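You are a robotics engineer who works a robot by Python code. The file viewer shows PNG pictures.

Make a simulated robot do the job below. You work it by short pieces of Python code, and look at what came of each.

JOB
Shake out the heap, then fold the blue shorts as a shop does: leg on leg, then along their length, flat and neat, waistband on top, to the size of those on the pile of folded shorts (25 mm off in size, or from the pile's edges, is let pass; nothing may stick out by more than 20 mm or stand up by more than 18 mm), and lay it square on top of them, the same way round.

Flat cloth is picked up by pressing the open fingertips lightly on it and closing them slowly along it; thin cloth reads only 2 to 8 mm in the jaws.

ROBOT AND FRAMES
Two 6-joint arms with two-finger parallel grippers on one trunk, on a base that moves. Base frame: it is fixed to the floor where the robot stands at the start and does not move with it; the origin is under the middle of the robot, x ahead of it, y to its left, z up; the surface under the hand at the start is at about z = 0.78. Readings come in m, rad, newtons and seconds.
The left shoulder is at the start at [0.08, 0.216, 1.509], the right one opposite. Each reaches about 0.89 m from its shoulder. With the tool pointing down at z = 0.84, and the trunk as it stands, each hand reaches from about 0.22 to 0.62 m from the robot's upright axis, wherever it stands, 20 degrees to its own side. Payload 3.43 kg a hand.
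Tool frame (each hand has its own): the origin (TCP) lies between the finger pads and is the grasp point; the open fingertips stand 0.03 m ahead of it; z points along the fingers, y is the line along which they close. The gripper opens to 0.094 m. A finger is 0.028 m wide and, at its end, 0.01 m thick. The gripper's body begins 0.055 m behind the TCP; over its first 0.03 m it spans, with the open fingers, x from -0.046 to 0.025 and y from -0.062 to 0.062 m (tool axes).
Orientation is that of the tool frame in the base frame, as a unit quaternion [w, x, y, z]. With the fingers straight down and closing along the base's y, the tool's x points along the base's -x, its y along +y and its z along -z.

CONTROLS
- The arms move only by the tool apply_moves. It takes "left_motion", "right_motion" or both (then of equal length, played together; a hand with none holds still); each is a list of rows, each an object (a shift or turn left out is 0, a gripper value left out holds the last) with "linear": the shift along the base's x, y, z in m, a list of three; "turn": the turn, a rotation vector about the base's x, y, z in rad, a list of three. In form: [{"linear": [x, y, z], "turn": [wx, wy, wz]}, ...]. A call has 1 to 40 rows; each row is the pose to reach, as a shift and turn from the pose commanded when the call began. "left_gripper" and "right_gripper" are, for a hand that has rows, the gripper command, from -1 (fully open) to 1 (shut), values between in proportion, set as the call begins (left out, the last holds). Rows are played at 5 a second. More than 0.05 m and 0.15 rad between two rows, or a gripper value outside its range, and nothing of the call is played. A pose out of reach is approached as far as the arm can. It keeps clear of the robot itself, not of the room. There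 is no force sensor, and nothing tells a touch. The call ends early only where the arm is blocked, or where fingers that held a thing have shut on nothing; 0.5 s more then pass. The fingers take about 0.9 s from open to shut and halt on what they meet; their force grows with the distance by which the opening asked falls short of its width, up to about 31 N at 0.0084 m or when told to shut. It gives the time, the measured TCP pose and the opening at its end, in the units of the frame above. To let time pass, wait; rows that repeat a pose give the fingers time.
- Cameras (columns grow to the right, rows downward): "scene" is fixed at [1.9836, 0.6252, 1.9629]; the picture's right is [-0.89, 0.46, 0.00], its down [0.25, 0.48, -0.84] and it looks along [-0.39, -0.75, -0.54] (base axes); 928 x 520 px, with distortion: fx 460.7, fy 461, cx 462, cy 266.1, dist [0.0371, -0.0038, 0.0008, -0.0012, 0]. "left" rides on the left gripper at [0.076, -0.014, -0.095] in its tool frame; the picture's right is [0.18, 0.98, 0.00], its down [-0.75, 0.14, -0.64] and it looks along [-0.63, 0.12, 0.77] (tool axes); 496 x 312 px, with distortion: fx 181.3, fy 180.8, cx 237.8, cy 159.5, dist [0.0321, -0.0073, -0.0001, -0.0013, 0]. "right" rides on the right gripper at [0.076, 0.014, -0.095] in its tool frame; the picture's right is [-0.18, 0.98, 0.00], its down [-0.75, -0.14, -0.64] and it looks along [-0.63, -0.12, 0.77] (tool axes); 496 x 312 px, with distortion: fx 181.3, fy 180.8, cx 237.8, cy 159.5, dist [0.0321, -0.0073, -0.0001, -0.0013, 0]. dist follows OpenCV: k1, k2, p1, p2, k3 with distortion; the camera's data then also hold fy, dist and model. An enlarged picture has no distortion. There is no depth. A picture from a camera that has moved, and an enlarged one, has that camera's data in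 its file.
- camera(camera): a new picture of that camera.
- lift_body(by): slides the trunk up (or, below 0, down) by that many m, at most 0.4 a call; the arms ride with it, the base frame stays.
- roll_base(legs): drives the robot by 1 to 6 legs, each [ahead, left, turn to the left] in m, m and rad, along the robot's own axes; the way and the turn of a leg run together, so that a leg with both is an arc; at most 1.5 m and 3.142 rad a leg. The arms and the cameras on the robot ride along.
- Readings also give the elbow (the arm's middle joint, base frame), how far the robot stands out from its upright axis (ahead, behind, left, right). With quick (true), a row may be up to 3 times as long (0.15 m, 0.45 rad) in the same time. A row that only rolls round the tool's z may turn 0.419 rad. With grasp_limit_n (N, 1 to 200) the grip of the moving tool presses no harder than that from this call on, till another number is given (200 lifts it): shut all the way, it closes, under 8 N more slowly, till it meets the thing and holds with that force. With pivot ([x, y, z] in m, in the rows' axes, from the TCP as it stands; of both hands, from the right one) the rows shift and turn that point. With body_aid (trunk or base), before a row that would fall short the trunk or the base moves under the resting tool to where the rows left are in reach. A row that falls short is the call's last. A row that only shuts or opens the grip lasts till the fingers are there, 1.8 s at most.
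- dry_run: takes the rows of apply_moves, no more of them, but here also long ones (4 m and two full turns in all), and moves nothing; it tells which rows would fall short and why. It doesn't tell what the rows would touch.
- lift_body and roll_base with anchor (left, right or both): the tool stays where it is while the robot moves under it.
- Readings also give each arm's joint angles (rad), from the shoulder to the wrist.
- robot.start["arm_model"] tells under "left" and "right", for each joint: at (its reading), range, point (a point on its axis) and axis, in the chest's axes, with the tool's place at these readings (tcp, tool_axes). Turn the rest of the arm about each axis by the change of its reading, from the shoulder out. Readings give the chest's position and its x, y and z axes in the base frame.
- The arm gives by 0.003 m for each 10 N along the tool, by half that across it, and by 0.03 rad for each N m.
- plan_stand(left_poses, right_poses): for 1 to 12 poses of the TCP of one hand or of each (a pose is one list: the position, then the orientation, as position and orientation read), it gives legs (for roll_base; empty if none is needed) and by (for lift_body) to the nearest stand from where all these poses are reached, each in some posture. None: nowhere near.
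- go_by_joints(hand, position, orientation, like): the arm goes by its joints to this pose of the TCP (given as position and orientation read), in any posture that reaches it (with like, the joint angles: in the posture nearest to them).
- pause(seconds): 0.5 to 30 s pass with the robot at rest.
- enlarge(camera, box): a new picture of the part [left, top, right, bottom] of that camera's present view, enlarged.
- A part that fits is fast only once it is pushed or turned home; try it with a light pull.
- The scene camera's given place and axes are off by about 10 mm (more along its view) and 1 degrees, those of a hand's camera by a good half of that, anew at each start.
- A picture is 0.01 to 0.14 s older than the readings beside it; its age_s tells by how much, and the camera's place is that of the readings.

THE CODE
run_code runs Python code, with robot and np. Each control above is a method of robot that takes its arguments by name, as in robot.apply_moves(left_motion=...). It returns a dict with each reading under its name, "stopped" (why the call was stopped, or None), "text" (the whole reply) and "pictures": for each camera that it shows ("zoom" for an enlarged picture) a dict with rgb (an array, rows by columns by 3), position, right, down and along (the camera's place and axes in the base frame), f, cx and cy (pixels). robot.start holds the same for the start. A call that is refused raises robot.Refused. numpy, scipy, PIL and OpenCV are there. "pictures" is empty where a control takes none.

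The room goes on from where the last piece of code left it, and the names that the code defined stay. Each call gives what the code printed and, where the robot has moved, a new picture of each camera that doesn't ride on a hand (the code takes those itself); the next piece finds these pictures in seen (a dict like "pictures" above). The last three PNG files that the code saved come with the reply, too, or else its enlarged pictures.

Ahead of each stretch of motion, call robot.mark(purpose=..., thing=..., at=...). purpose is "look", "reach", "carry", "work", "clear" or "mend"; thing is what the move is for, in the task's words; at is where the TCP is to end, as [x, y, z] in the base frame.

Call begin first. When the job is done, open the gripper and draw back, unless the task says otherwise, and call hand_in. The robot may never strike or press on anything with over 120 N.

Request:
begin()

```text
The code runs in /workdir/runs/start0.
t: 0.0
left_position: [0.5145, 0.0383, 1.0851]
left_orientation: [0.004, 0.001, 1.0, -0.001]
left_finger_gap: 0.0939
left_joint angles: [-0.335, 0.375, 0.0, 1.621, 0.021, -1.993, 0.342]
left_elbow: [0.238, 0.161, 1.185]
right_position: [0.4587, -0.4421, 1.0373]
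right_orientation: [0.002, 0.0, 1.0, 0.0]
right_finger_gap: 0.0939
right_joint angles: [0.485, 0.264, 0.0, 1.662, -0.019, -1.922, -0.49]
right_elbow: [0.195, -0.276, 1.168]
trunk travel left (down, up): [-0.84, 0.0]
robot x, y, heading: [-0.0011, 0.001, -0.002]
stands out: [0.56, 0.33, 0.3, 0.5]
chest position: [-0.0144, -0.0257, 1.5103]
chest axes: [[1.0, -0.0002, 0.0096], [0.0, 0.9999, 0.0171], [-0.0096, -0.0171, 0.9998]]
at 0 s; pictures: scene
```

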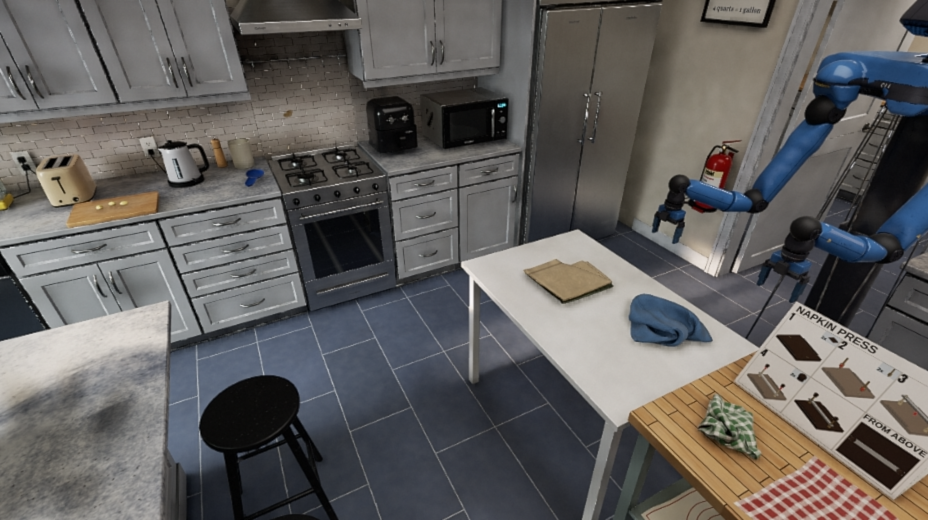

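```python
from PIL import Image
import cv2
def save(p,name,scale=1):
    im=Image.fromarray(p['rgb'])
    if scale!=1: im=im.resize((int(im.width*scale),int(im.height*scale)),Image.LANCZOS)
    im.save(name)
r=robot.enlarge(camera='scene',box=[450,200,780,440]); z0=r['pictures']['zoom']; save(z0,'z0.png')
print(r['text'])
print({k:v for k,v in z0.items() if k!='rgb'}, z0['rgb'].shape)
l=robot.camera(camera='left')['pictures']['left']; save(l,'l.png',2)
rr=robot.camera(camera='right')['pictures']['right']; save(rr,'r.png',2)
print({k:v for k,v in l.items() if k!='rgb'})
print({k:v for k,v in rr.items() if k!='rgb'})
print(robot.start.keys())
print(robot.start['arm_model'])
```

```text
2.17 times; it has an f, cx and cy of its own
{'position': array([1.9836, 0.6252, 1.9629]), 'right': array([-0.8888,  0.4583,  0.    ]), 'down': array([ 0.2468,  0.4785, -0.8427]), 'along': array([-0.3862, -0.749 , -0.5384]), 'f': 1000.3, 'cx': 136.5, 'cy': 143.3, 'age_s': 0.08} (518, 928, 3)
{'position': array([0.438 , 0.0244, 1.1799]), 'right': array([-0.1832,  0.9831, -0.0037]), 'down': array([0.749 , 0.142 , 0.6471]), 'along': array([ 0.6367,  0.1158, -0.7623]), 'f': 181.3, 'cx': 237.8, 'cy': 159.5, 'fy': 180.8, 'dist': array([ 0.0321, -0.0073, -0.0001, -0.0013,  0.    ]), 'model': 'radial', 'age_s': 0.024}
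{'position': array([ 0.3829, -0.4282,  1.132 ]), 'right': array([1.843e-01, 9.829e-01, 3.000e-04]), 'down': array([ 0.751 , -0.141 ,  0.6451]), 'along': array([ 0.6341, -0.1187, -0.7641]), 'f': 181.3, 'cx': 237.8, 'cy': 159.5, 'fy': 180.8, 'dist': array([ 0.0321, -0.0073, -0.0001, -0.0013,  0.    ]), 'model': 'radial', 'age_s': 0.027}
dict_keys(['stopped', 'text', 't', 'left_position', 'left_orientation', 'left_finger_gap', 'left_joint angles', 'left_elbow', 'right_position', 'right_orientation', 'right_finger_gap', 'right_joint angles', 'right_elbow', 'trunk travel left (down, up)', 'robot x, y, heading', 'stands out', 'chest position', 'chest axes', 'pictures', 'arm_model'])
{'left': {'at': [-0.33493, 0.3749, 0.0, 1.62141, 0.02025, -1.99282, 0.34243], 'range': [[-1.8675, 1.8675], [-1.15192, 2.16421], [0.0, 0.0], [0.03491, 2.56563], [-2.86234, 2.86234], [-2.00713, 2.00713], [-3.00197, 3.00197]], 'point': [[0.0954, 0.243, 0.0952], [0.0944, 0.2413, -0.0067], [0.131, 0.2265, -0.108], [0.2492, 0.1808, -0.3309], [0.3511, 0.1455, -0.3231], [0.5377, 0.0824, -0.2346], [0.5368, 0.0799, -0.3046]], 'axis': [[0.0096, 0.0171, 0.9998], [-0.3286, -0.9443, 0.0193], [0.0, 0.0, 0.0], [-0.3286, -0.9443, 0.0193], [-0.8642, 0.2924, -0.4095], [-0.3363, -0.941, 0.0378], [0.0124, 0.0357, 0.9993]], 'slides': [False, False, False, False, False, False, False], 'tcp': [0.5351, 0.0751, -0.4395], 'tool_axes': [[-0.9999, 0.001, 0.0124], [0.0006, 0.9994, -0.0357], [-0.0124, -0.0357, -0.9993]]}, 'right': {'at': [0.4845, 0.26267, 0.0, 1.66086, -0.01902, -1.92108, -0.49079], 'range': [[-1.8675, 1.8675], [-1.15192, 2.16421], [0.0, 0.0], [0.03491, 2.56563], [-2.86234, 2.86234], [-2.00713, 2.00713], [-3.00197, 3.00197]], 'point': [[0.0954, -0.1882, 0.1025], [0.0945, -0.1899, 0.0006], [0.1184, -0.2048, -0.1043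], [0.2061, -0.2562, -0.3398], [0.3018, -0.3065, -0.3394], [0.4819, -0.3996, -0.2649], [0.4808, -0.402, -0.3349]], 'axis': [[-0.0096, -0.0171, -0.9998], [-0.4656, -0.8848, 0.0196], [0.0, 0.0, 0.0], [-0.4656, -0.8848, 0.0196], [0.8337, -0.4311, 0.3449], [-0.4712, -0.8812, 0.0375], [-0.0158, -0.0341, -0.9993]], 'slides': [False, False, False, False, False, False, False], 'tcp': [0.4786, -0.4066, -0.4698], 'tool_axes': [[-0.9999, 0.0005, 0.0158], [0.0, 0.9994, -0.0341], [-0.0158, -0.0341, -0.9993]]}}
at 0 s; pictures: z0.png, l.png, r.png
```

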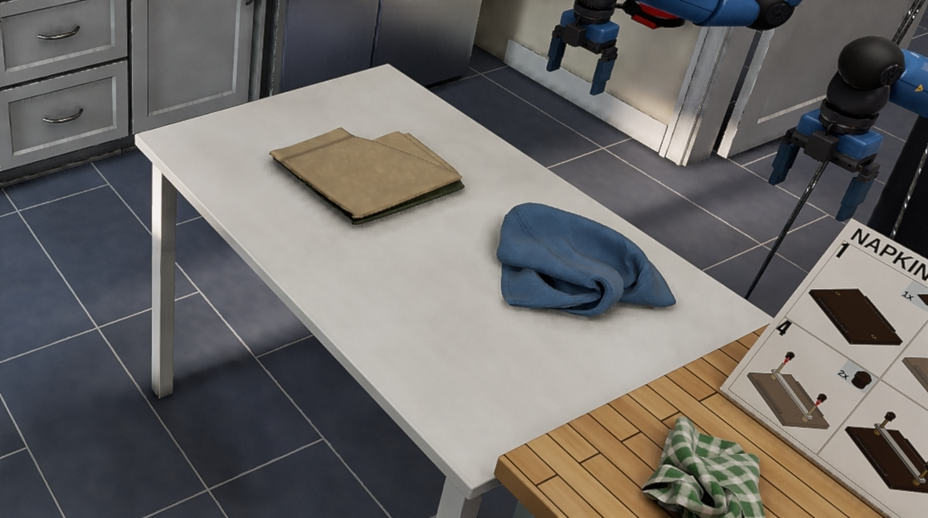

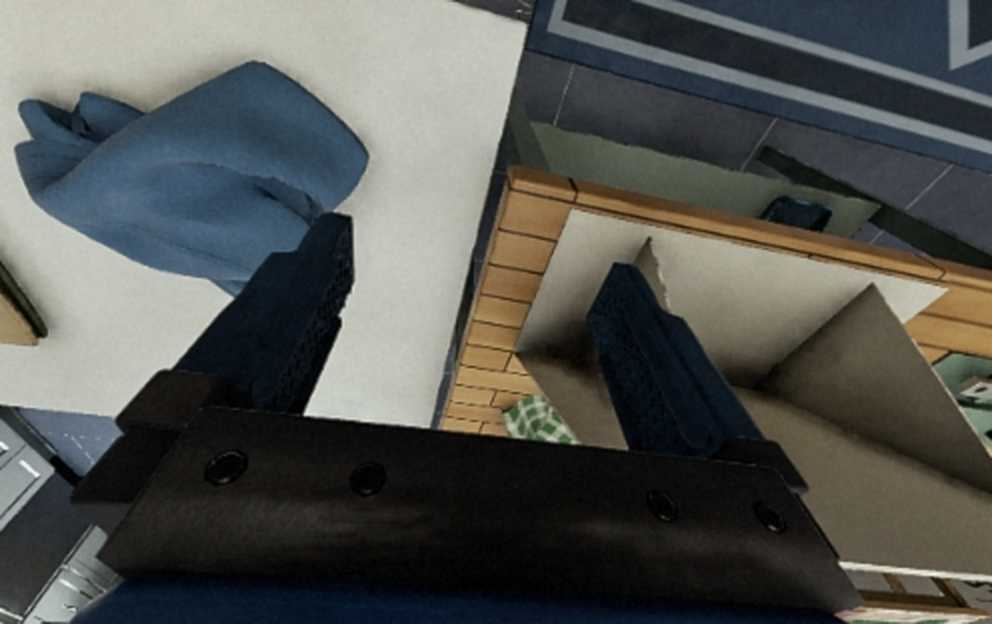

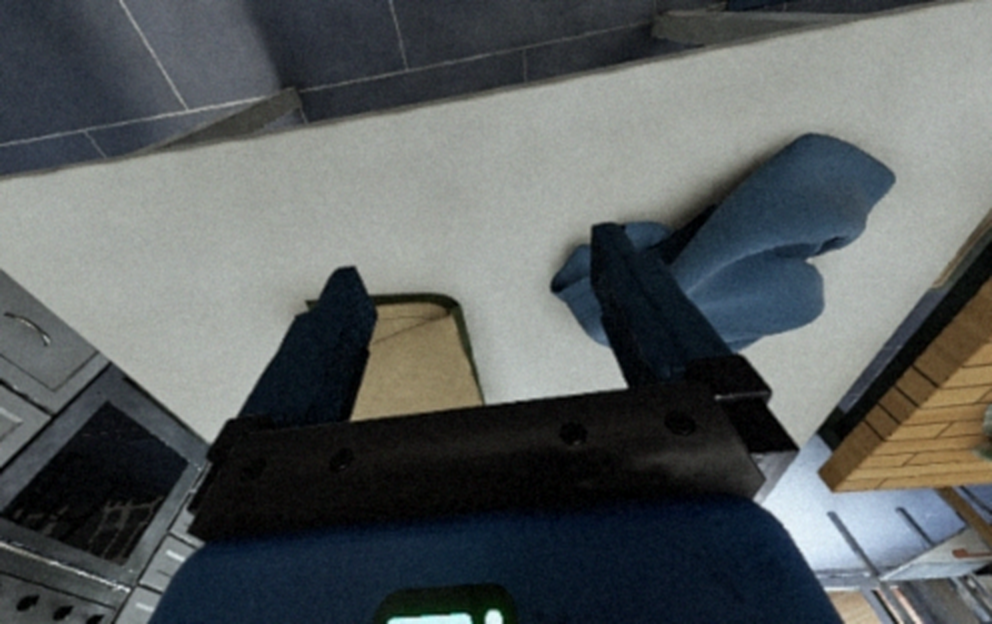

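```python
def project(p,P):
    P=np.asarray(P,float); d=P-p['position']
    x=d@p['right']; y=d@p['down']; z=d@p['along']
    a=x/z; b=y/z
    if p.get('dist') is not None:
        k1,k2,p1,p2,k3=p['dist']; r2=a*a+b*b; rad=1+k1*r2+k2*r2**2+k3*r2**3
        a,b=a*rad+2*p1*a*b+p2*(r2+2*a*a), b*rad+p1*(r2+2*b*b)+2*p2*a*b
        z=np.where(r2>4,-1,z)
    u=p['cx']+p['f']*a; v=p['cy']+p.get('fy',p['f'])*b
    return np.stack([np.where(z>0,u,-1e4),np.where(z>0,v,-1e4)],-1)
def ray(p,u,v):
    K=np.array([[p['f'],0,p['cx']],[0,p.get('fy',p['f']),p['cy']],[0,0,1]])
    D=np.array(p['dist']) if p.get('dist') is not None else np.zeros(5)
    a,b=cv2.undistortPoints(np.array([[[u,v]]],float),K,D)[0,0]
    d=a*p['right']+b*p['down']+p['along']
    return d/np.linalg.norm(d)
def hit(p,u,v,z=0.78):
    d=ray(p,u,v); return p['position']+d*(z-p['position'][2])/d[2]
def tri(obs):
    A=np.zeros((3,3));b=np.zeros(3)
    for p,u,v in obs:
        d=ray(p,u,v);M=np.eye(3)-np.outer(d,d);A+=M;b+=M@p['position']
    X=np.linalg.solve(A,b)
    return X,[np.linalg.norm(np.cross(ray(p,u,v),X-p['position'])) for p,u,v in obs]
def ortho(p,xr=(0.2,1.05),yr=(-1.05,0.25),z=0.78,s=900,name=None,grid=0.05):
    # x up, y left
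    H=int((xr[1]-xr[0])*s);W=int((yr[1]-yr[0])*s)
    X=xr[1]-np.arange(H)/s;Y=yr[1]-np.arange(W)/s
    P=np.stack([X[:,None]+0*Y[None],Y[None]+0*X[:,None],np.full((H,W),z)],-1)
    uv=project(p,P).astype(np.float32)
    im=cv2.remap(p['rgb'],uv[...,0],uv[...,1],cv2.INTER_CUBIC)
    im=np.ascontiguousarray(im)
    if grid:
        ov=im.copy()
        for x in np.arange(np.ceil(xr[0]/grid)*grid,xr[1],grid):
            r_=int(round((xr[1]-x)*s));cv2.line(ov,(0,r_),(W,r_),(255,0,0),1)
        for y in np.arange(np.ceil(yr[0]/grid)*grid,yr[1],grid):
            c_=int(round((yr[1]-y)*s));cv2.line(ov,(c_,0),(c_,H),(255,0,0),1)
        im=cv2.addWeighted(ov,0.22,im,0.78,0)
        for x in np.arange(np.ceil(xr[0]/grid)*grid,xr[1],grid):
            r_=int(round((xr[1]-x)*s));cv2.putText(im,'%.2f'%x,(2,r_-2),0,0.4,(255,60,0),1)
        for y in np.arange(np.ceil(yr[0]/grid)*grid,yr[1],grid):
            c_=int(round((yr[1]-y)*s));cv2.putText(im,'%.2f'%y,(c_-18,12),0,0.35,(255,60,0),1)
    if name: Image.fromarray(im).save(name)
    return im
zp=robot.enlarge(camera='scene',box=[500,235,655,322])['pictures']['zoom']; save(zp,'zp.png')
zh=robot.enlarge(camera='scene',box=[590,275,745,362])['pictures']['zoom']; save(zh,'zh.png')
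ortho(z0,name='o.png');
for uv in [(136,134),(387,65),(470,487),(772,318)]: print(hit(z0,*uv))
```

```text
[ 1.11843838 -1.05513146  0.78      ]
[ 0.41095422 -1.056586    0.78      ]
[1.12962204 0.00829451 0.78      ]
[ 0.41734039 -0.02056777  0.78      ]
at 0 s; pictures: zp.png, zh.png, o.png
```

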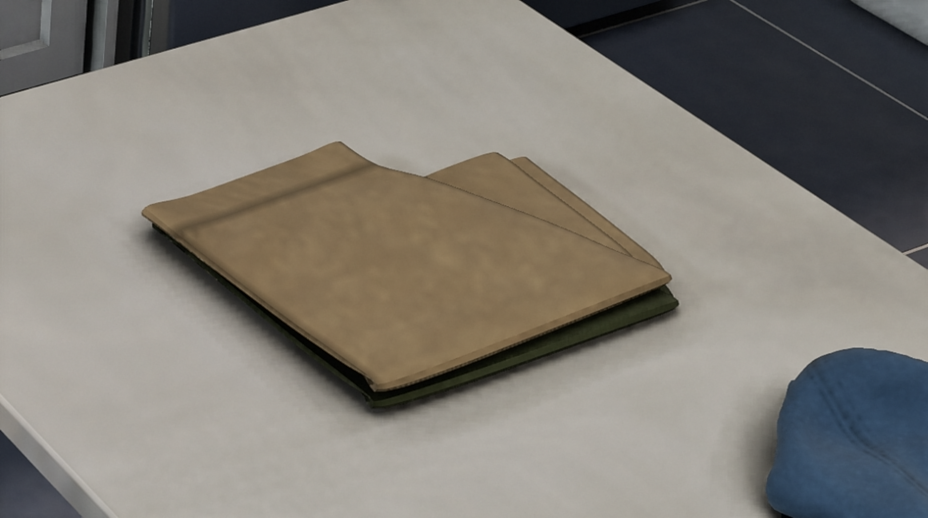

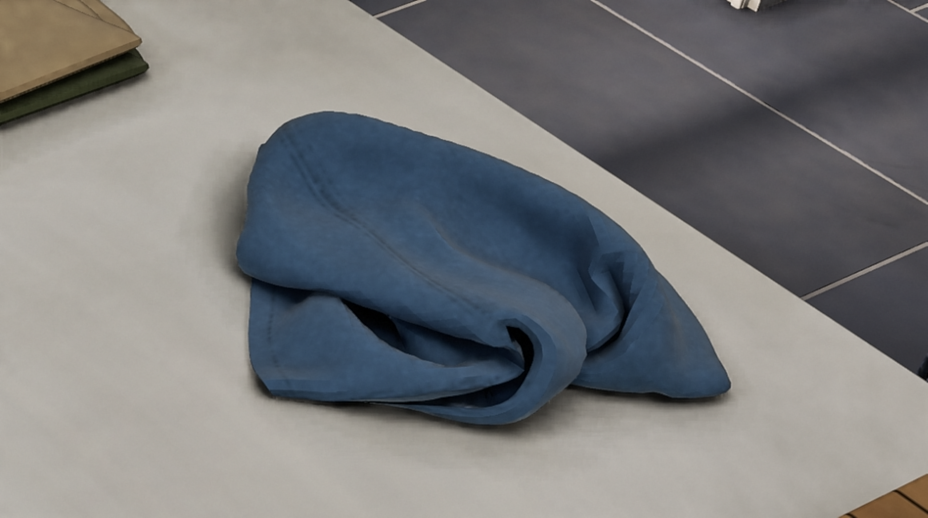

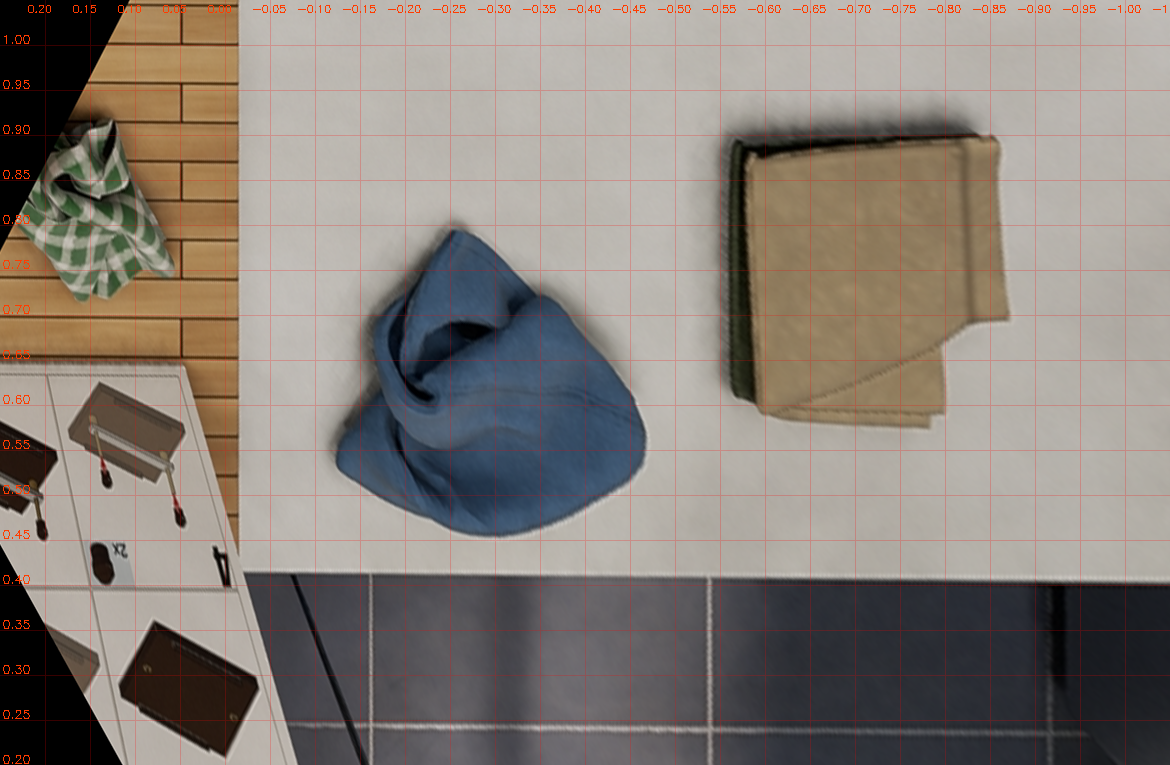

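```python
ortho(l,name='ol.png');ortho(rr,name='or.png');
zz=robot.enlarge(camera='scene',box=[520,250,620,310])['pictures']['zoom']; save(zz,'zp.png')
```

```text
at 0 s; pictures: ol.png, or.png, zp.png
```

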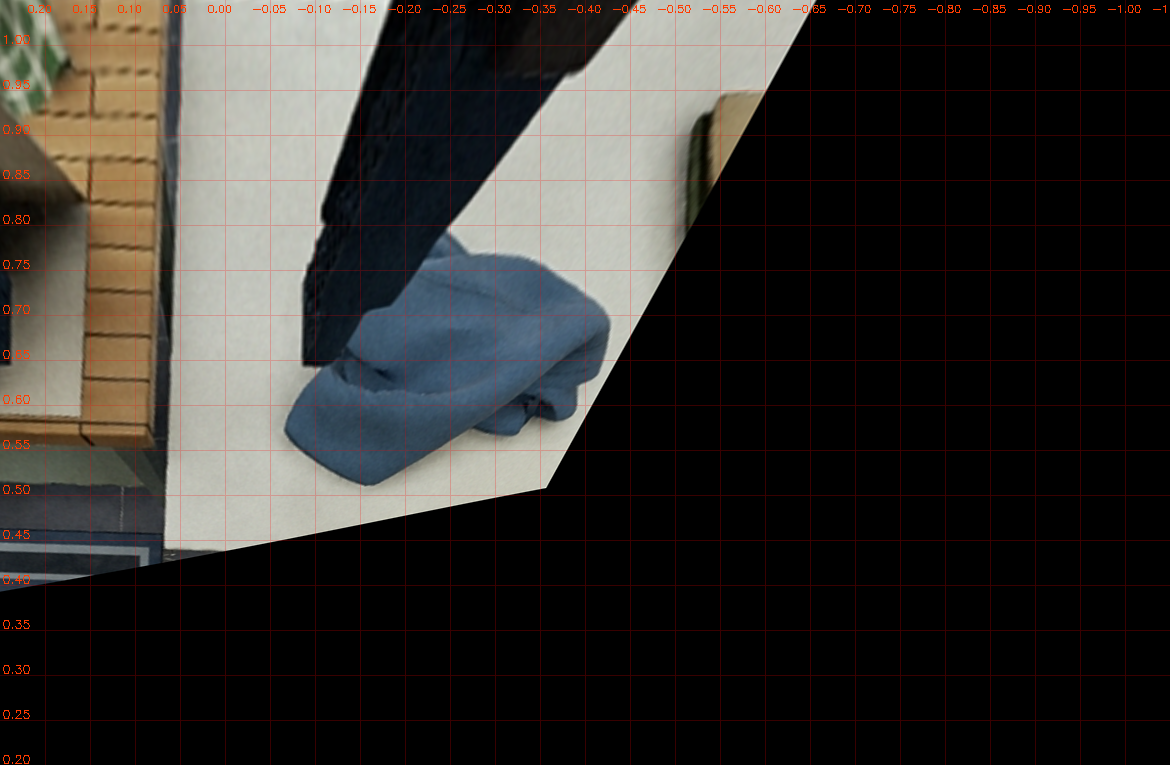

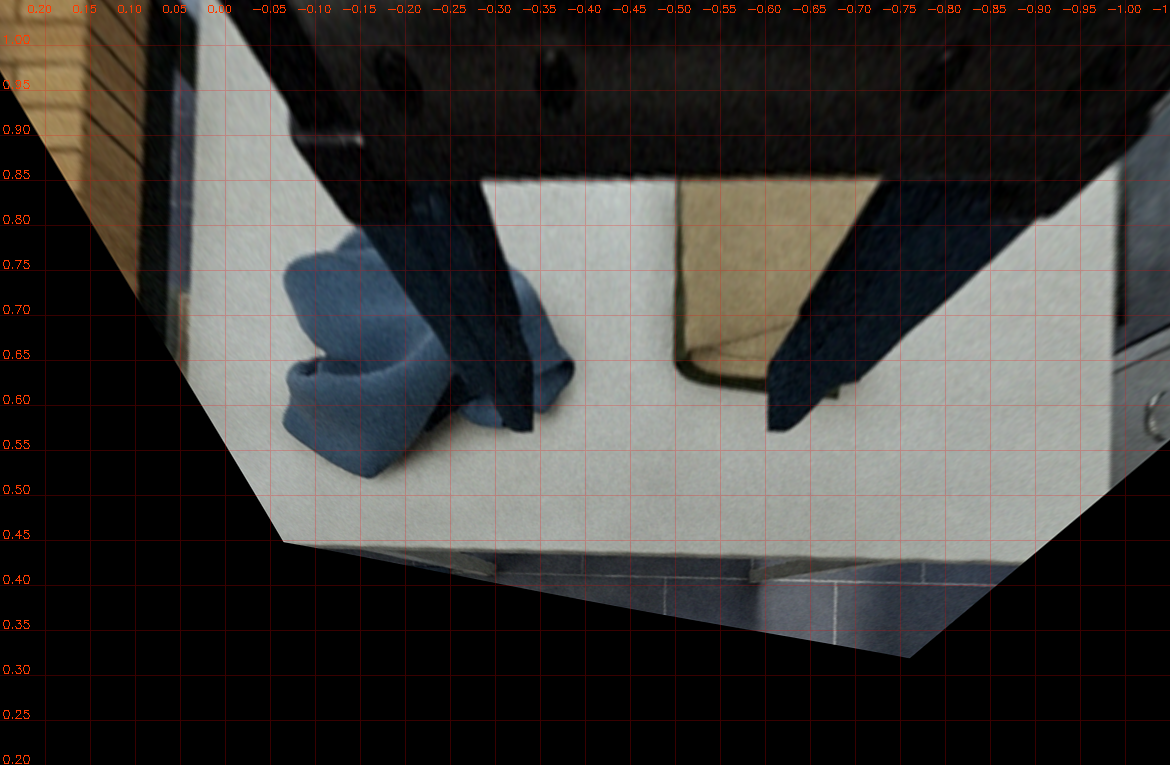

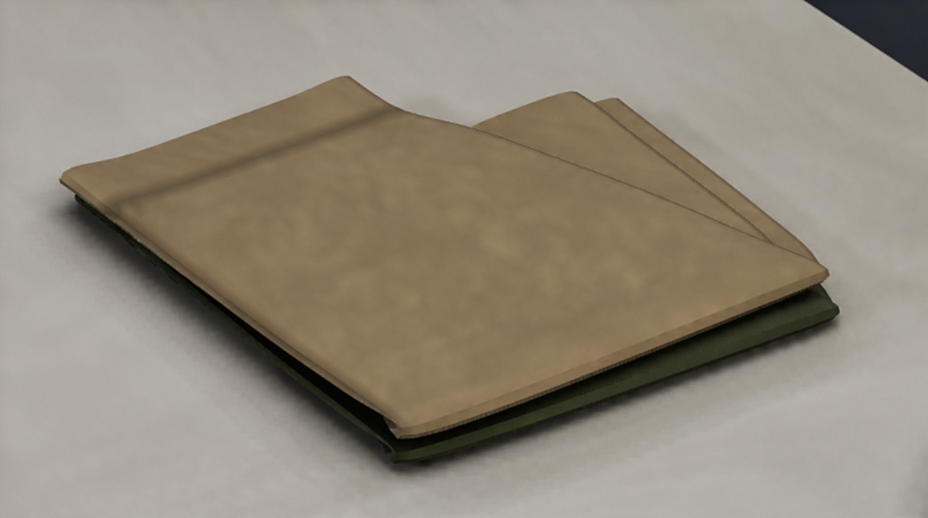

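```python
from scipy.spatial.transform import Rotation as Rot
def Rq(q): return Rot.from_quat([q[1],q[2],q[3],q[0]]).as_matrix()
st=robot.start
def tips(st,h):
    R=Rq(st[h+'_orientation']);p=np.array(st[h+'_position']);g=st[h+'_finger_gap']
    return [p+R@np.array([0,s*(g/2+0.005),0.03]) for s in(-1,1)]
zr=robot.enlarge(camera='scene',box=[600,170,755,257])['pictures']['zoom']
zl=robot.enlarge(camera='scene',box=[700,235,855,322])['pictures']['zoom']
for z,h,n in[(zr,'right','a.png'),(zl,'left','b.png')]:
    im=z['rgb'].copy()
    for t in tips(st,h):
        u=project(z,t);print(h,t,u);cv2.circle(im,tuple(int(a) for a in u),4,(255,0,0),1)
    Image.fromarray(im).save(n)
    print({k:v for k,v in z.items() if k!='rgb'})
```

```text
right [ 0.45882    -0.49405     1.00730024] [381.7705155  421.27046286]
right [ 0.45882    -0.39015     1.00730024] [502.12181153 488.48085801]
{'position': array([1.9836, 0.6252, 1.9629]), 'right': array([-0.8888,  0.4583,  0.    ]), 'down': array([ 0.2468,  0.4785, -0.8427]), 'along': array([-0.3862, -0.749 , -0.5384]), 'f': 2756.6, 'cx': -814.0, 'cy': 572.6, 'age_s': 0.08}
left [ 0.51463562 -0.01371003  1.0552045 ] [425.40511921 360.41660039]
left [0.51484425 0.09018955 1.05499754] [613.37404666 464.78249287]
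{'position': array([1.9836, 0.6252, 1.9629]), 'right': array([-0.8888,  0.4583,  0.    ]), 'down': array([ 0.2468,  0.4785, -0.8427]), 'along': array([-0.3862, -0.749 , -0.5384]), 'f': 2772.3, 'cx': -1404.3, 'cy': 185.8, 'age_s': 0.08}
at 0 s; pictures: a.png, b.png
```

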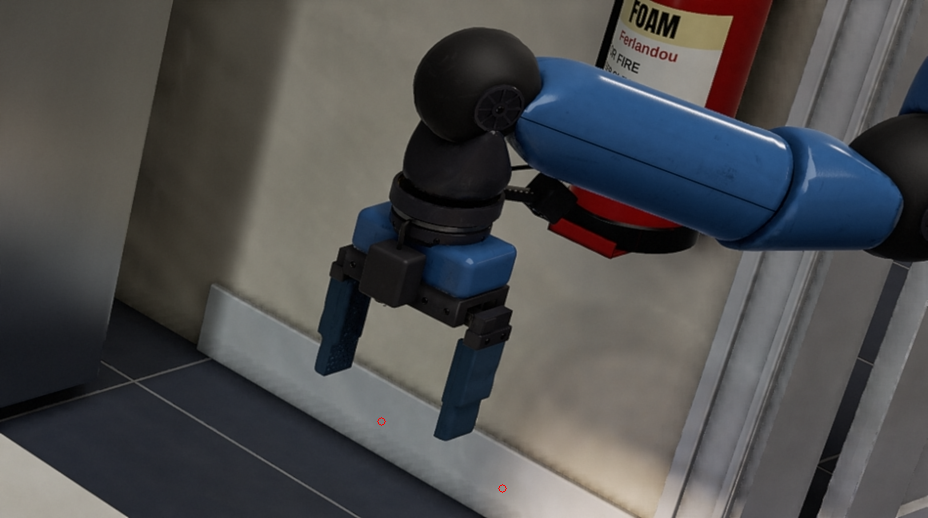

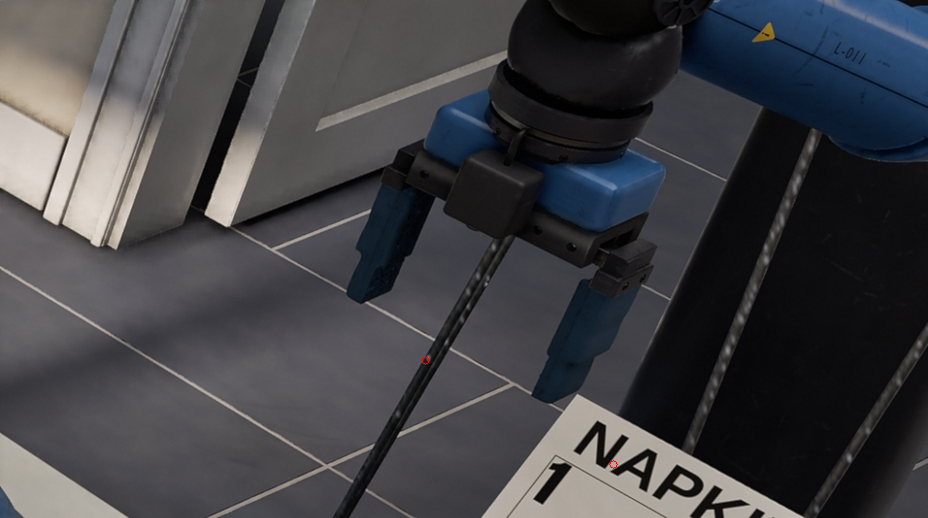

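```python
from scipy.optimize import least_squares
calpts=[]  # (pic, uv, world)
for t,uv in zip(tips(st,'right'),[(334,369),(455,433)]): calpts.append((zr,uv,t))
for t,uv in zip(tips(st,'left'),[(369,294),(555,395)]): calpts.append((zl,uv,t))
def adj(p,x):
    R=Rot.from_rotvec(x[:3]).as_matrix();q=dict(p)
    for k in('right','down','along'):q[k]=R@p[k]
    q['position']=p['position']+x[3:6];return q
def adjh(p,x):
    # correction in camera's own axes
    A=np.stack([p['right'],p['down'],p['along']],1)
    return adj(p,np.r_[A@x[:3],A@x[3:6]])
def res(x):
    r=[]
    for p,uv,P in calpts: r+=list((project(adj(p,x),P)-uv)/p['f']/0.0008)
    return np.r_[r,x[:3]/0.017,x[3:]/0.01]
s=least_squares(res,np.zeros(6));print(s.x,s.fun);XS=s.x
ortho(adj(z0,XS),name='o.png');
for uv in [(136,134),(387,65),(470,487),(772,318)]: print(hit(adj(z0,XS),*uv))
zl2=robot.enlarge(camera='left',box=[0,0,280,230])['pictures']['zoom'];save(zl2,'a.png')
zr2=robot.enlarge(camera='right',box=[130,40,470,230])['pictures']['zoom'];save(zr2,'b.png')
```

```text
[ 0.00807449 -0.00965545 -0.01802225 -0.00012567  0.00472228 -0.00216796] [ 0.29572005 -0.28039004 -0.47020169  0.188505    0.41940817  0.28049523
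 -0.22468757 -0.15535567  0.47496997 -0.5679678  -1.06013263 -0.01256664
  0.47222771 -0.21679625]
[ 1.11744449 -0.99193686  0.78      ]
[ 0.43295759 -0.97181219  0.78      ]
[1.14099913 0.04557516 0.78      ]
[0.44653193 0.03330866 0.78      ]
at 0 s; pictures: o.png, a.png, b.png
```

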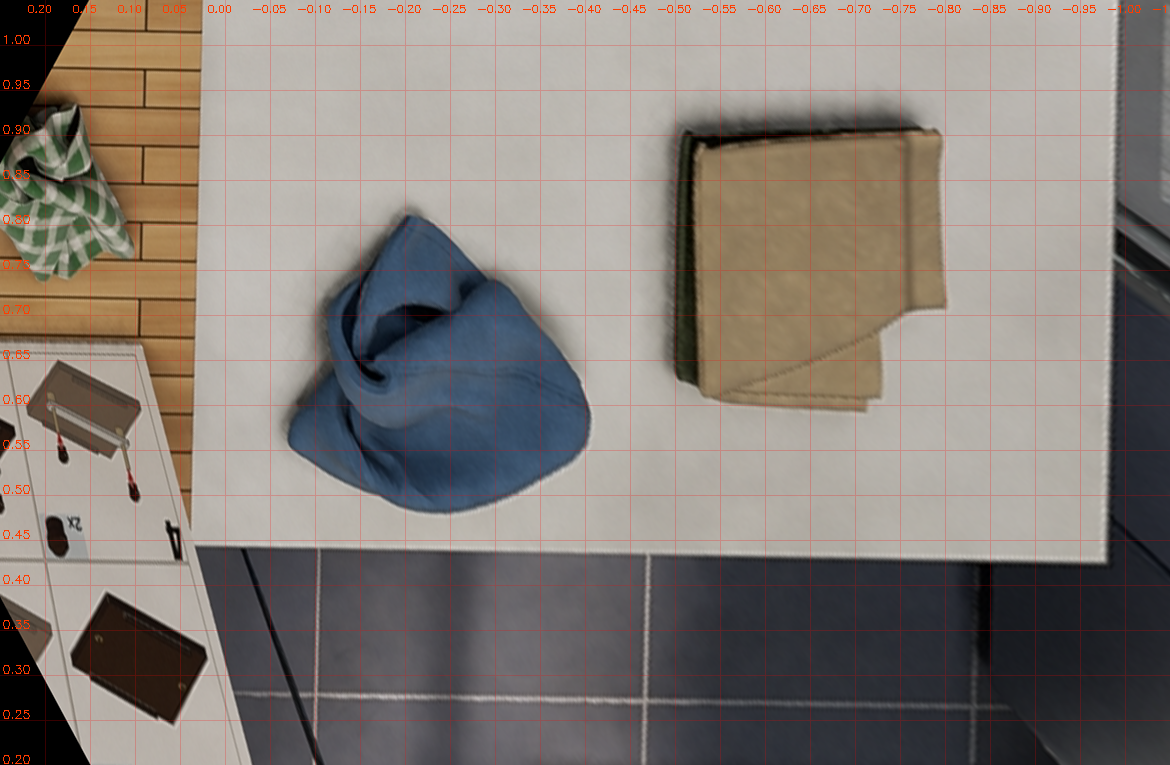

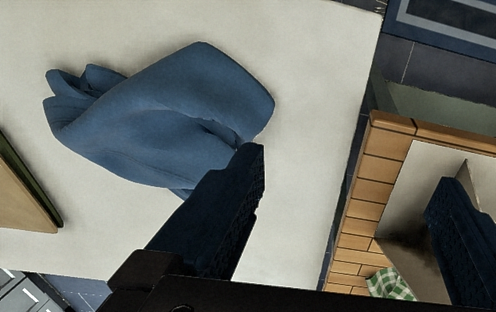

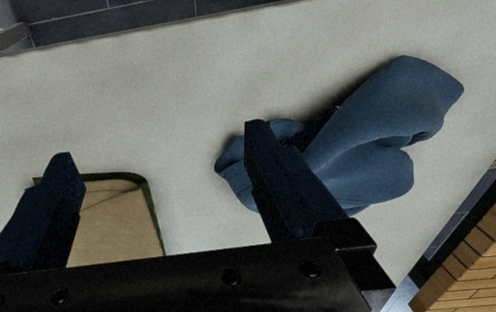

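```python
def enh(p,box=None,scale=2,name='a.png',lo=10,hi=150,rot=False):
    im=p['rgb'].astype(np.float32)
    if box: im=im[box[1]:box[3],box[0]:box[2]]
    im=np.clip((im-lo)/(hi-lo),0,1)*255
    im=cv2.resize(im,None,fx=scale,fy=scale,interpolation=cv2.INTER_CUBIC).clip(0,255).astype(np.uint8)
    if rot: im=im[::-1,::-1]
    Image.fromarray(np.ascontiguousarray(im)).save(name)
enh(zh,[220,90,750,440],2.4,'a.png')
zl2=robot.enlarge(camera='left',box=[0,20,200,150])['pictures']['zoom'];enh(zl2,None,2.4,'b.png')
zr2=robot.enlarge(camera='right',box=[265,55,460,185])['pictures']['zoom'];enh(zr2,None,2.4,'c.png',hi=120)
```

```text
at 0 s; pictures: a.png, b.png, c.png
```

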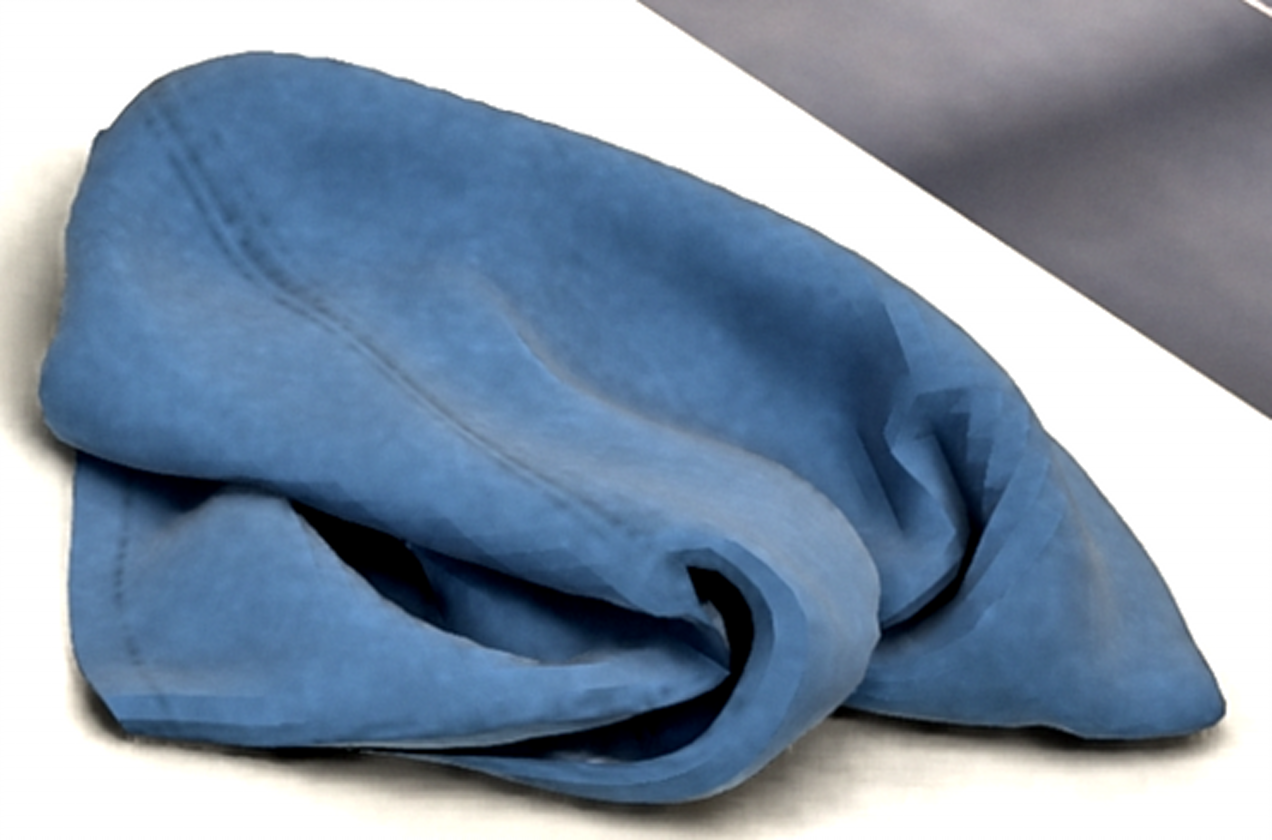

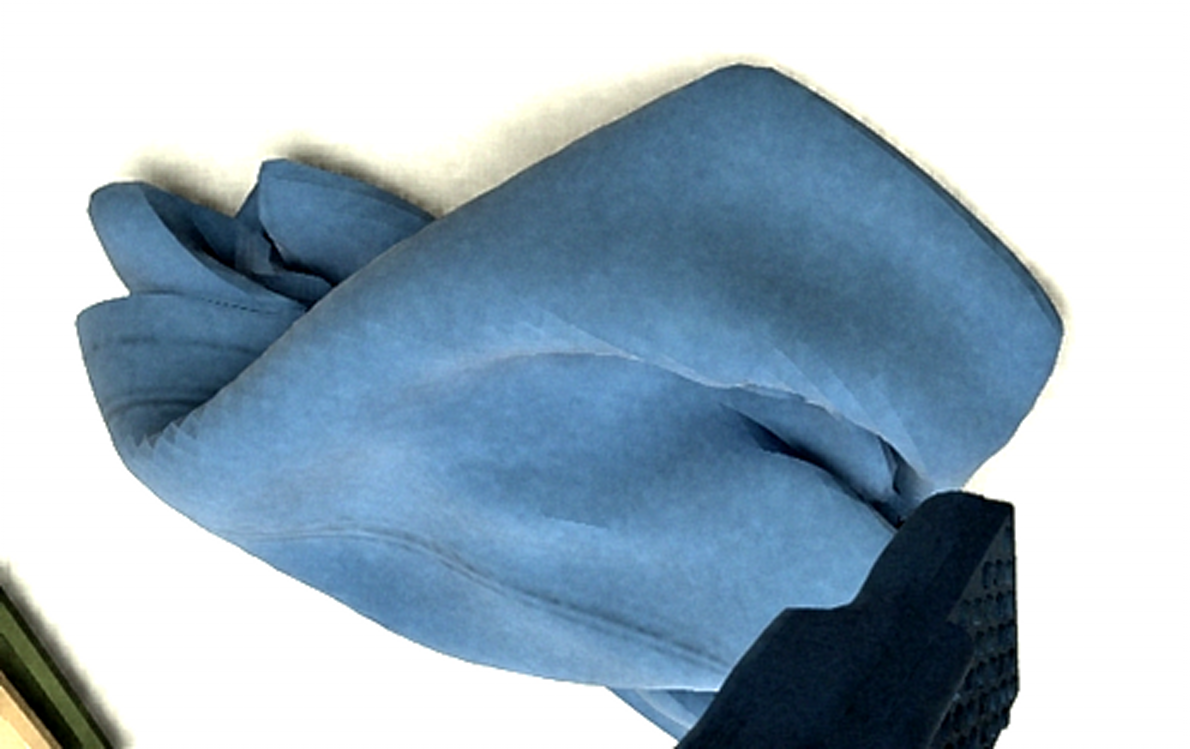

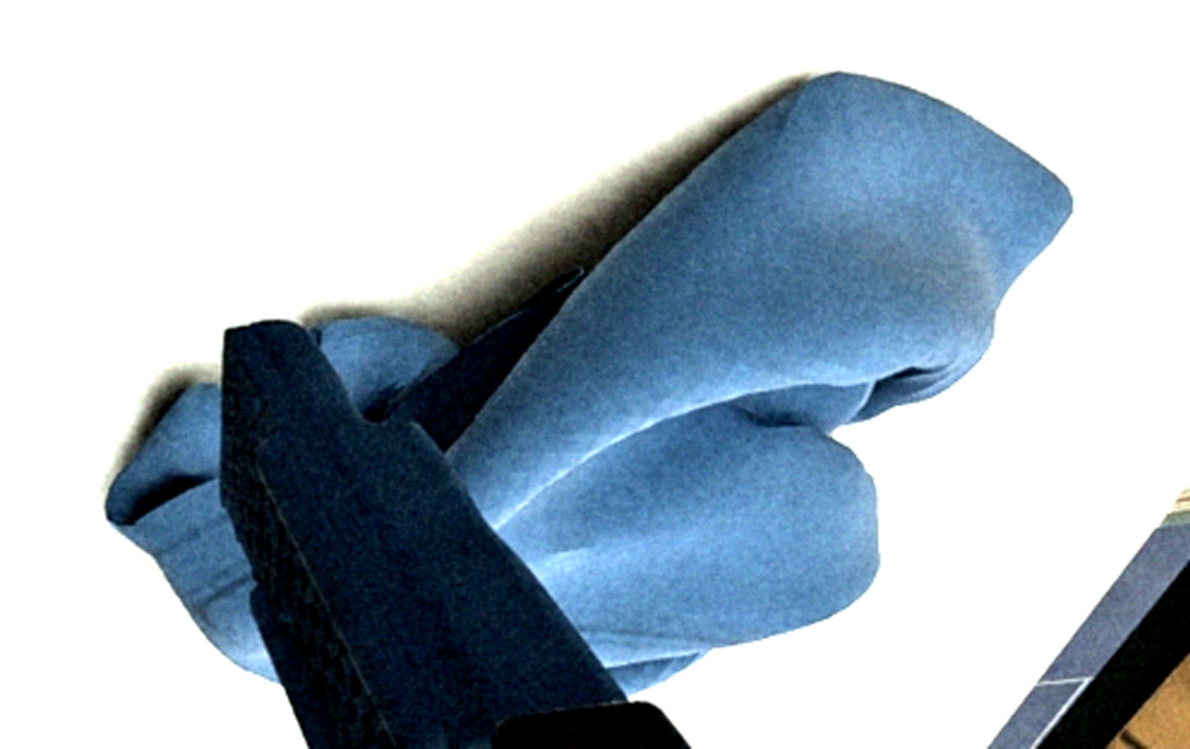

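```python
AM=robot.start['arm_model']
JI=[0,1,3,4,5,6]
def fk_chest(h,q):
    m=AM[h];R=np.eye(3);t=np.zeros(3);pts=[]
    for i in range(7):
        p=np.array(m['point'][i]);pts.append(R@p+t)
        if i==2: continue
        a=np.array(m['axis'][i]);a=a/np.linalg.norm(a)
        Ri=Rot.from_rotvec(a*(q[i]-m['at'][i])).as_matrix()
        t=t+R@(p-Ri@p);R=R@Ri
    return R@np.array(m['tcp'])+t, R@np.array(m['tool_axes']).T, pts
def chest_of(s): return np.array(s['chest position']),np.array(s['chest axes']).T
C0,CR0=chest_of(robot.start)
def chest_at(bx,by,hd,dz):
    Rz=Rot.from_euler('z',hd).as_matrix()
    return np.array([bx,by,dz])+Rz@C0, Rz@CR0
def fk(h,q,ch):
    p,R,pts=fk_chest(h,q);return ch[0]+ch[1]@p, ch[1]@R,[ch[0]+ch[1]@a for a in pts]
def ik(h,P,R,ch,q0=None):
    m=AM[h];q0=np.array(m['at'] if q0 is None else q0,float)
    lo=np.array([m['range'][i][0] for i in JI]);hi=np.array([m['range'][i][1] for i in JI])
    def f(x):
        q=np.zeros(7);q[JI]=x;p,Rr,_=fk(h,q,ch)
        return np.r_[p-P,0.2*Rot.from_matrix(Rr@R.T).as_rotvec()]
    s=least_squares(f,np.clip(q0[JI],lo+1e-4,hi-1e-4),bounds=(lo,hi),xtol=1e-6,ftol=1e-8,max_nfev=60)
    q=np.zeros(7);q[JI]=s.x
    return q,np.linalg.norm(s.fun),np.min(np.minimum(s.x-lo,hi-s.x))
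for h in('left','right'):
    p,R,pts=fk(h,st[h+'_joint angles'],chest_of(st));print(p,st[h+'_position'],pts[3],st[h+'_elbow']);print(np.round(R,3))
# lobes: left zoom (scaled 2.4) and right zoom
print(tri([(zl2,92/2.4,195/2.4),(zr2,108/2.4,510/2.4)]))
print(tri([(zl2,745/2.4,66/2.4),(zr2,835/2.4,73/2.4)]))
print(tri([(zl2,1062/2.4,330/2.4),(zr2,1072/2.4,205/2.4),(adj(zh,XS),731,385)]))
for uv in[(80,315),(92,195),(140,183),(270,160),(435,215)]: print(uv,hit(zl2,uv[0]/2.4,uv[1]/2.4,0.79))
for uv in[(108,510),(190,385),(320,325),(455,345),(582,270),(390,410)]: print(uv,hit(zr2,uv[0]/2.4,uv[1]/2.4,0.79))
```

```text
[0.52482515 0.05665056 1.07723372] [0.5145, 0.0383, 1.0851] [0.23800336 0.16066877 1.1849669 ] [0.238, 0.161, 1.185]
[[-1.     0.002 -0.004]
 [ 0.002  1.    -0.019]
 [ 0.003 -0.019 -1.   ]]
[ 0.46912474 -0.42478352  1.03917693] [0.4587, -0.4421, 1.0373] [ 0.19533228 -0.27637352  1.16833846] [0.195, -0.276, 1.168]
[[-1.     0.002 -0.005]
 [ 0.002  1.    -0.018]
 [ 0.005 -0.018 -1.   ]]
(array([ 0.60502415, -0.38470615,  0.79755851]), [np.float64(0.02162020666922661), np.float64(0.021620206669226677)])
(array([ 0.51450481, -0.16110789,  0.78468697]), [np.float64(0.003186411857879002), np.float64(0.0031864118578790656)])
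(array([ 0.57143058, -0.06584317,  0.78836325]), [np.float64(0.0025248673265227594), np.float64(0.006153610975630686), np.float64(0.004976731762862197)])
(80, 315) [ 0.6287192  -0.40064713  0.79      ]
(92, 195) [ 0.58620678 -0.37467975  0.79      ]
(140, 183) [ 0.57945387 -0.35727391  0.79      ]
(270, 160) [ 0.56451092 -0.31253293  0.79      ]
(435, 215) [ 0.57187636 -0.26639581  0.79      ]
(108, 510) [ 0.63668684 -0.38781418  0.79      ]
(190, 385) [ 0.58624796 -0.35552943  0.79      ]
(320, 325) [ 0.57083445 -0.31077625  0.79      ]
(455, 345) [ 0.58748934 -0.26319317  0.79      ]
(582, 270) [ 0.56662668 -0.22538138  0.79      ]
(390, 410) [ 0.61041646 -0.28275909  0.79      ]
at 0 s; pictures: none, as the robot has not moved
```

```python
TILT=CR0.copy()
def chest_at(bx,by,hd,dz):
    Rz=Rot.from_euler('z',hd).as_matrix()
    return np.array([bx,by,0])+Rz@TILT@(C0+np.array([0,0,dz])), Rz@TILT@CR0
for h in('left','right'):
    p,R,pts=fk(h,st[h+'_joint angles'],chest_at(0,0,0,0));print(p,st[h+'_position'])
robot.mark(purpose='reach',thing='blue shorts',at=[0.55,-0.27,1.085])
S=robot.roll_base(legs=[[0.04,-0.31,0.0]]);print(S['text'])
l=robot.camera(camera='left')['pictures']['left']; save(l,'l.png',2)
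rr=robot.camera(camera='right')['pictures']['right']; save(rr,'r.png',2)
```

```text
[0.51448371 0.03811923 1.08302531] [0.5145, 0.0383, 1.0851]
[ 0.45914864 -0.44260479  1.03620889] [0.4587, -0.4421, 1.0373]
t: 3.0
left_position: [0.5561, -0.2721, 1.0832]
left_orientation: [0.003, -0.001, 1.0, 0.0]
left_finger_gap: 0.0939
left_joint angles: [-0.384, 0.372, 0.0, 1.646, -0.002, -2.012, 0.382]
left_elbow: [0.274, -0.158, 1.184]
right_position: [0.501, -0.7525, 1.0352]
right_orientation: [0.002, -0.001, 1.0, 0.001]
right_finger_gap: 0.0939
right_joint angles: [0.536, 0.262, 0.0, 1.656, 0.002, -1.915, -0.534]
right_elbow: [0.232, -0.5929, 1.168]
trunk travel left (down, up): [-0.84, 0.0]
robot x, y, heading: [0.0392, -0.3122, 0.001]
stands out: [0.57, 0.36, 0.35, 0.5]
chest position: [0.0406, -0.3138, 1.5084]
chest axes: [[1.0, 0.0023, -0.0005], [-0.0023, 1.0, 0.0014], [0.0005, -0.0014, 1.0]]
at 3 s; pictures: scene, l.png, r.png
```

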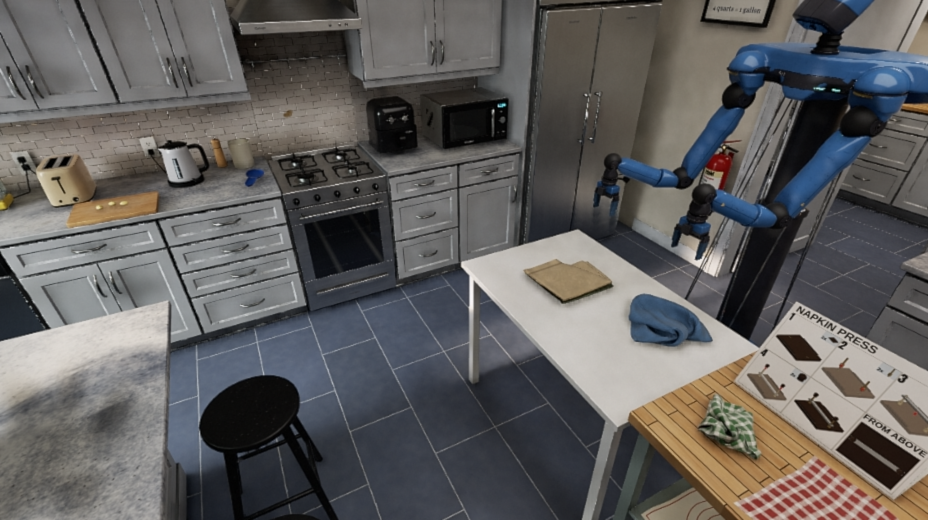

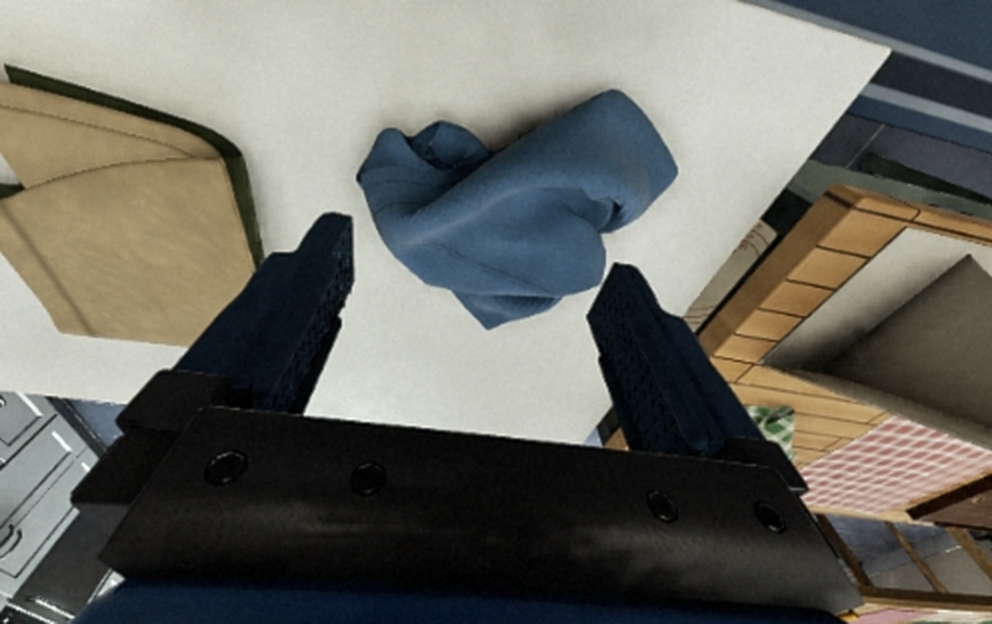

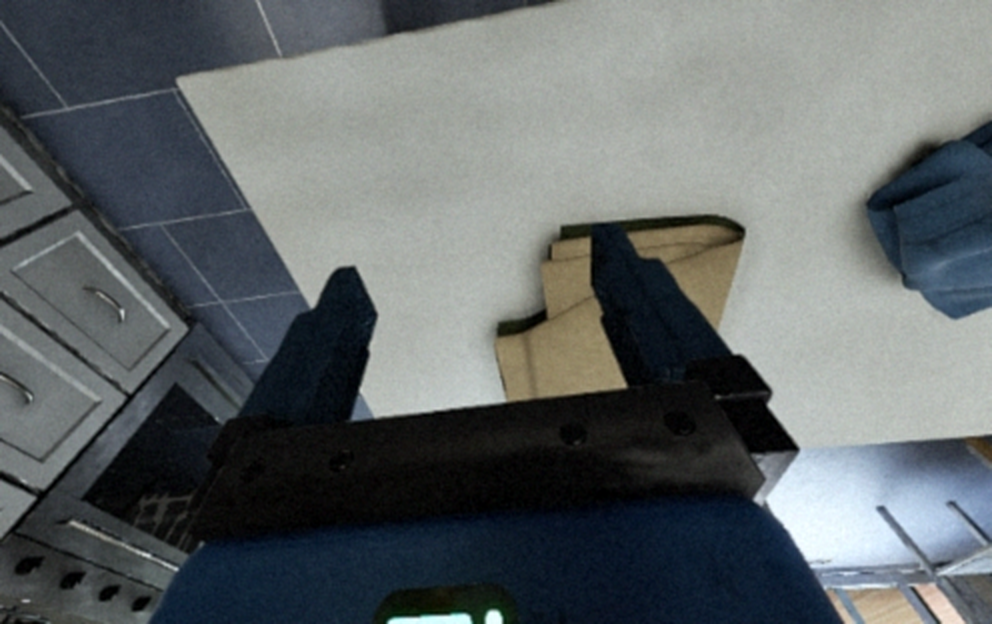

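```python
def chest_at(bx,by,hd,dz):
    Rz=Rot.from_euler('z',hd).as_matrix()
    return np.array([bx,by,0])+Rz@(C0+np.array([0,0,dz])), Rz@CR0
def ch_now(S):
    b=S['robot x, y, heading'];return chest_at(b[0],b[1],b[2],S['chest position'][2]-1.5103)
for h in('left','right'):
    p,R,pts=fk(h,S[h+'_joint angles'],ch_now(S));print(p,S[h+'_position'],pts[3])
l1,r1=l,rr
za=robot.enlarge(camera='left',box=[165,45,275,115])['pictures']['zoom'];enh(za,None,2.4,'a.png',rot=False)
zb=robot.enlarge(camera='right',box=[385,55,496,165])['pictures']['zoom'];enh(zb,None,2.4,'b.png',hi=120)
a=ortho(l1,(0.5,1.0),(-0.85,-0.4),z=0.805,s=1300);b=ortho(r1,(0.5,1.0),(-0.85,-0.4),z=0.805,s=1300);c=ortho(adj(zp,XS),(0.5,1.0),(-0.85,-0.4),z=0.805,s=1300)
Image.fromarray(np.hstack([a,b,c])).save('c.png')
```

```text
[ 0.55490672 -0.27168672  1.0814745 ] [0.5561, -0.2721, 1.0832] [ 0.27326765 -0.15860175  1.18256666]
[ 0.49942598 -0.75247235  1.03449632] [0.501, -0.7525, 1.0352] [ 0.2309836  -0.59383377  1.1661786 ]
at 3 s; pictures: a.png, b.png, c.png
```

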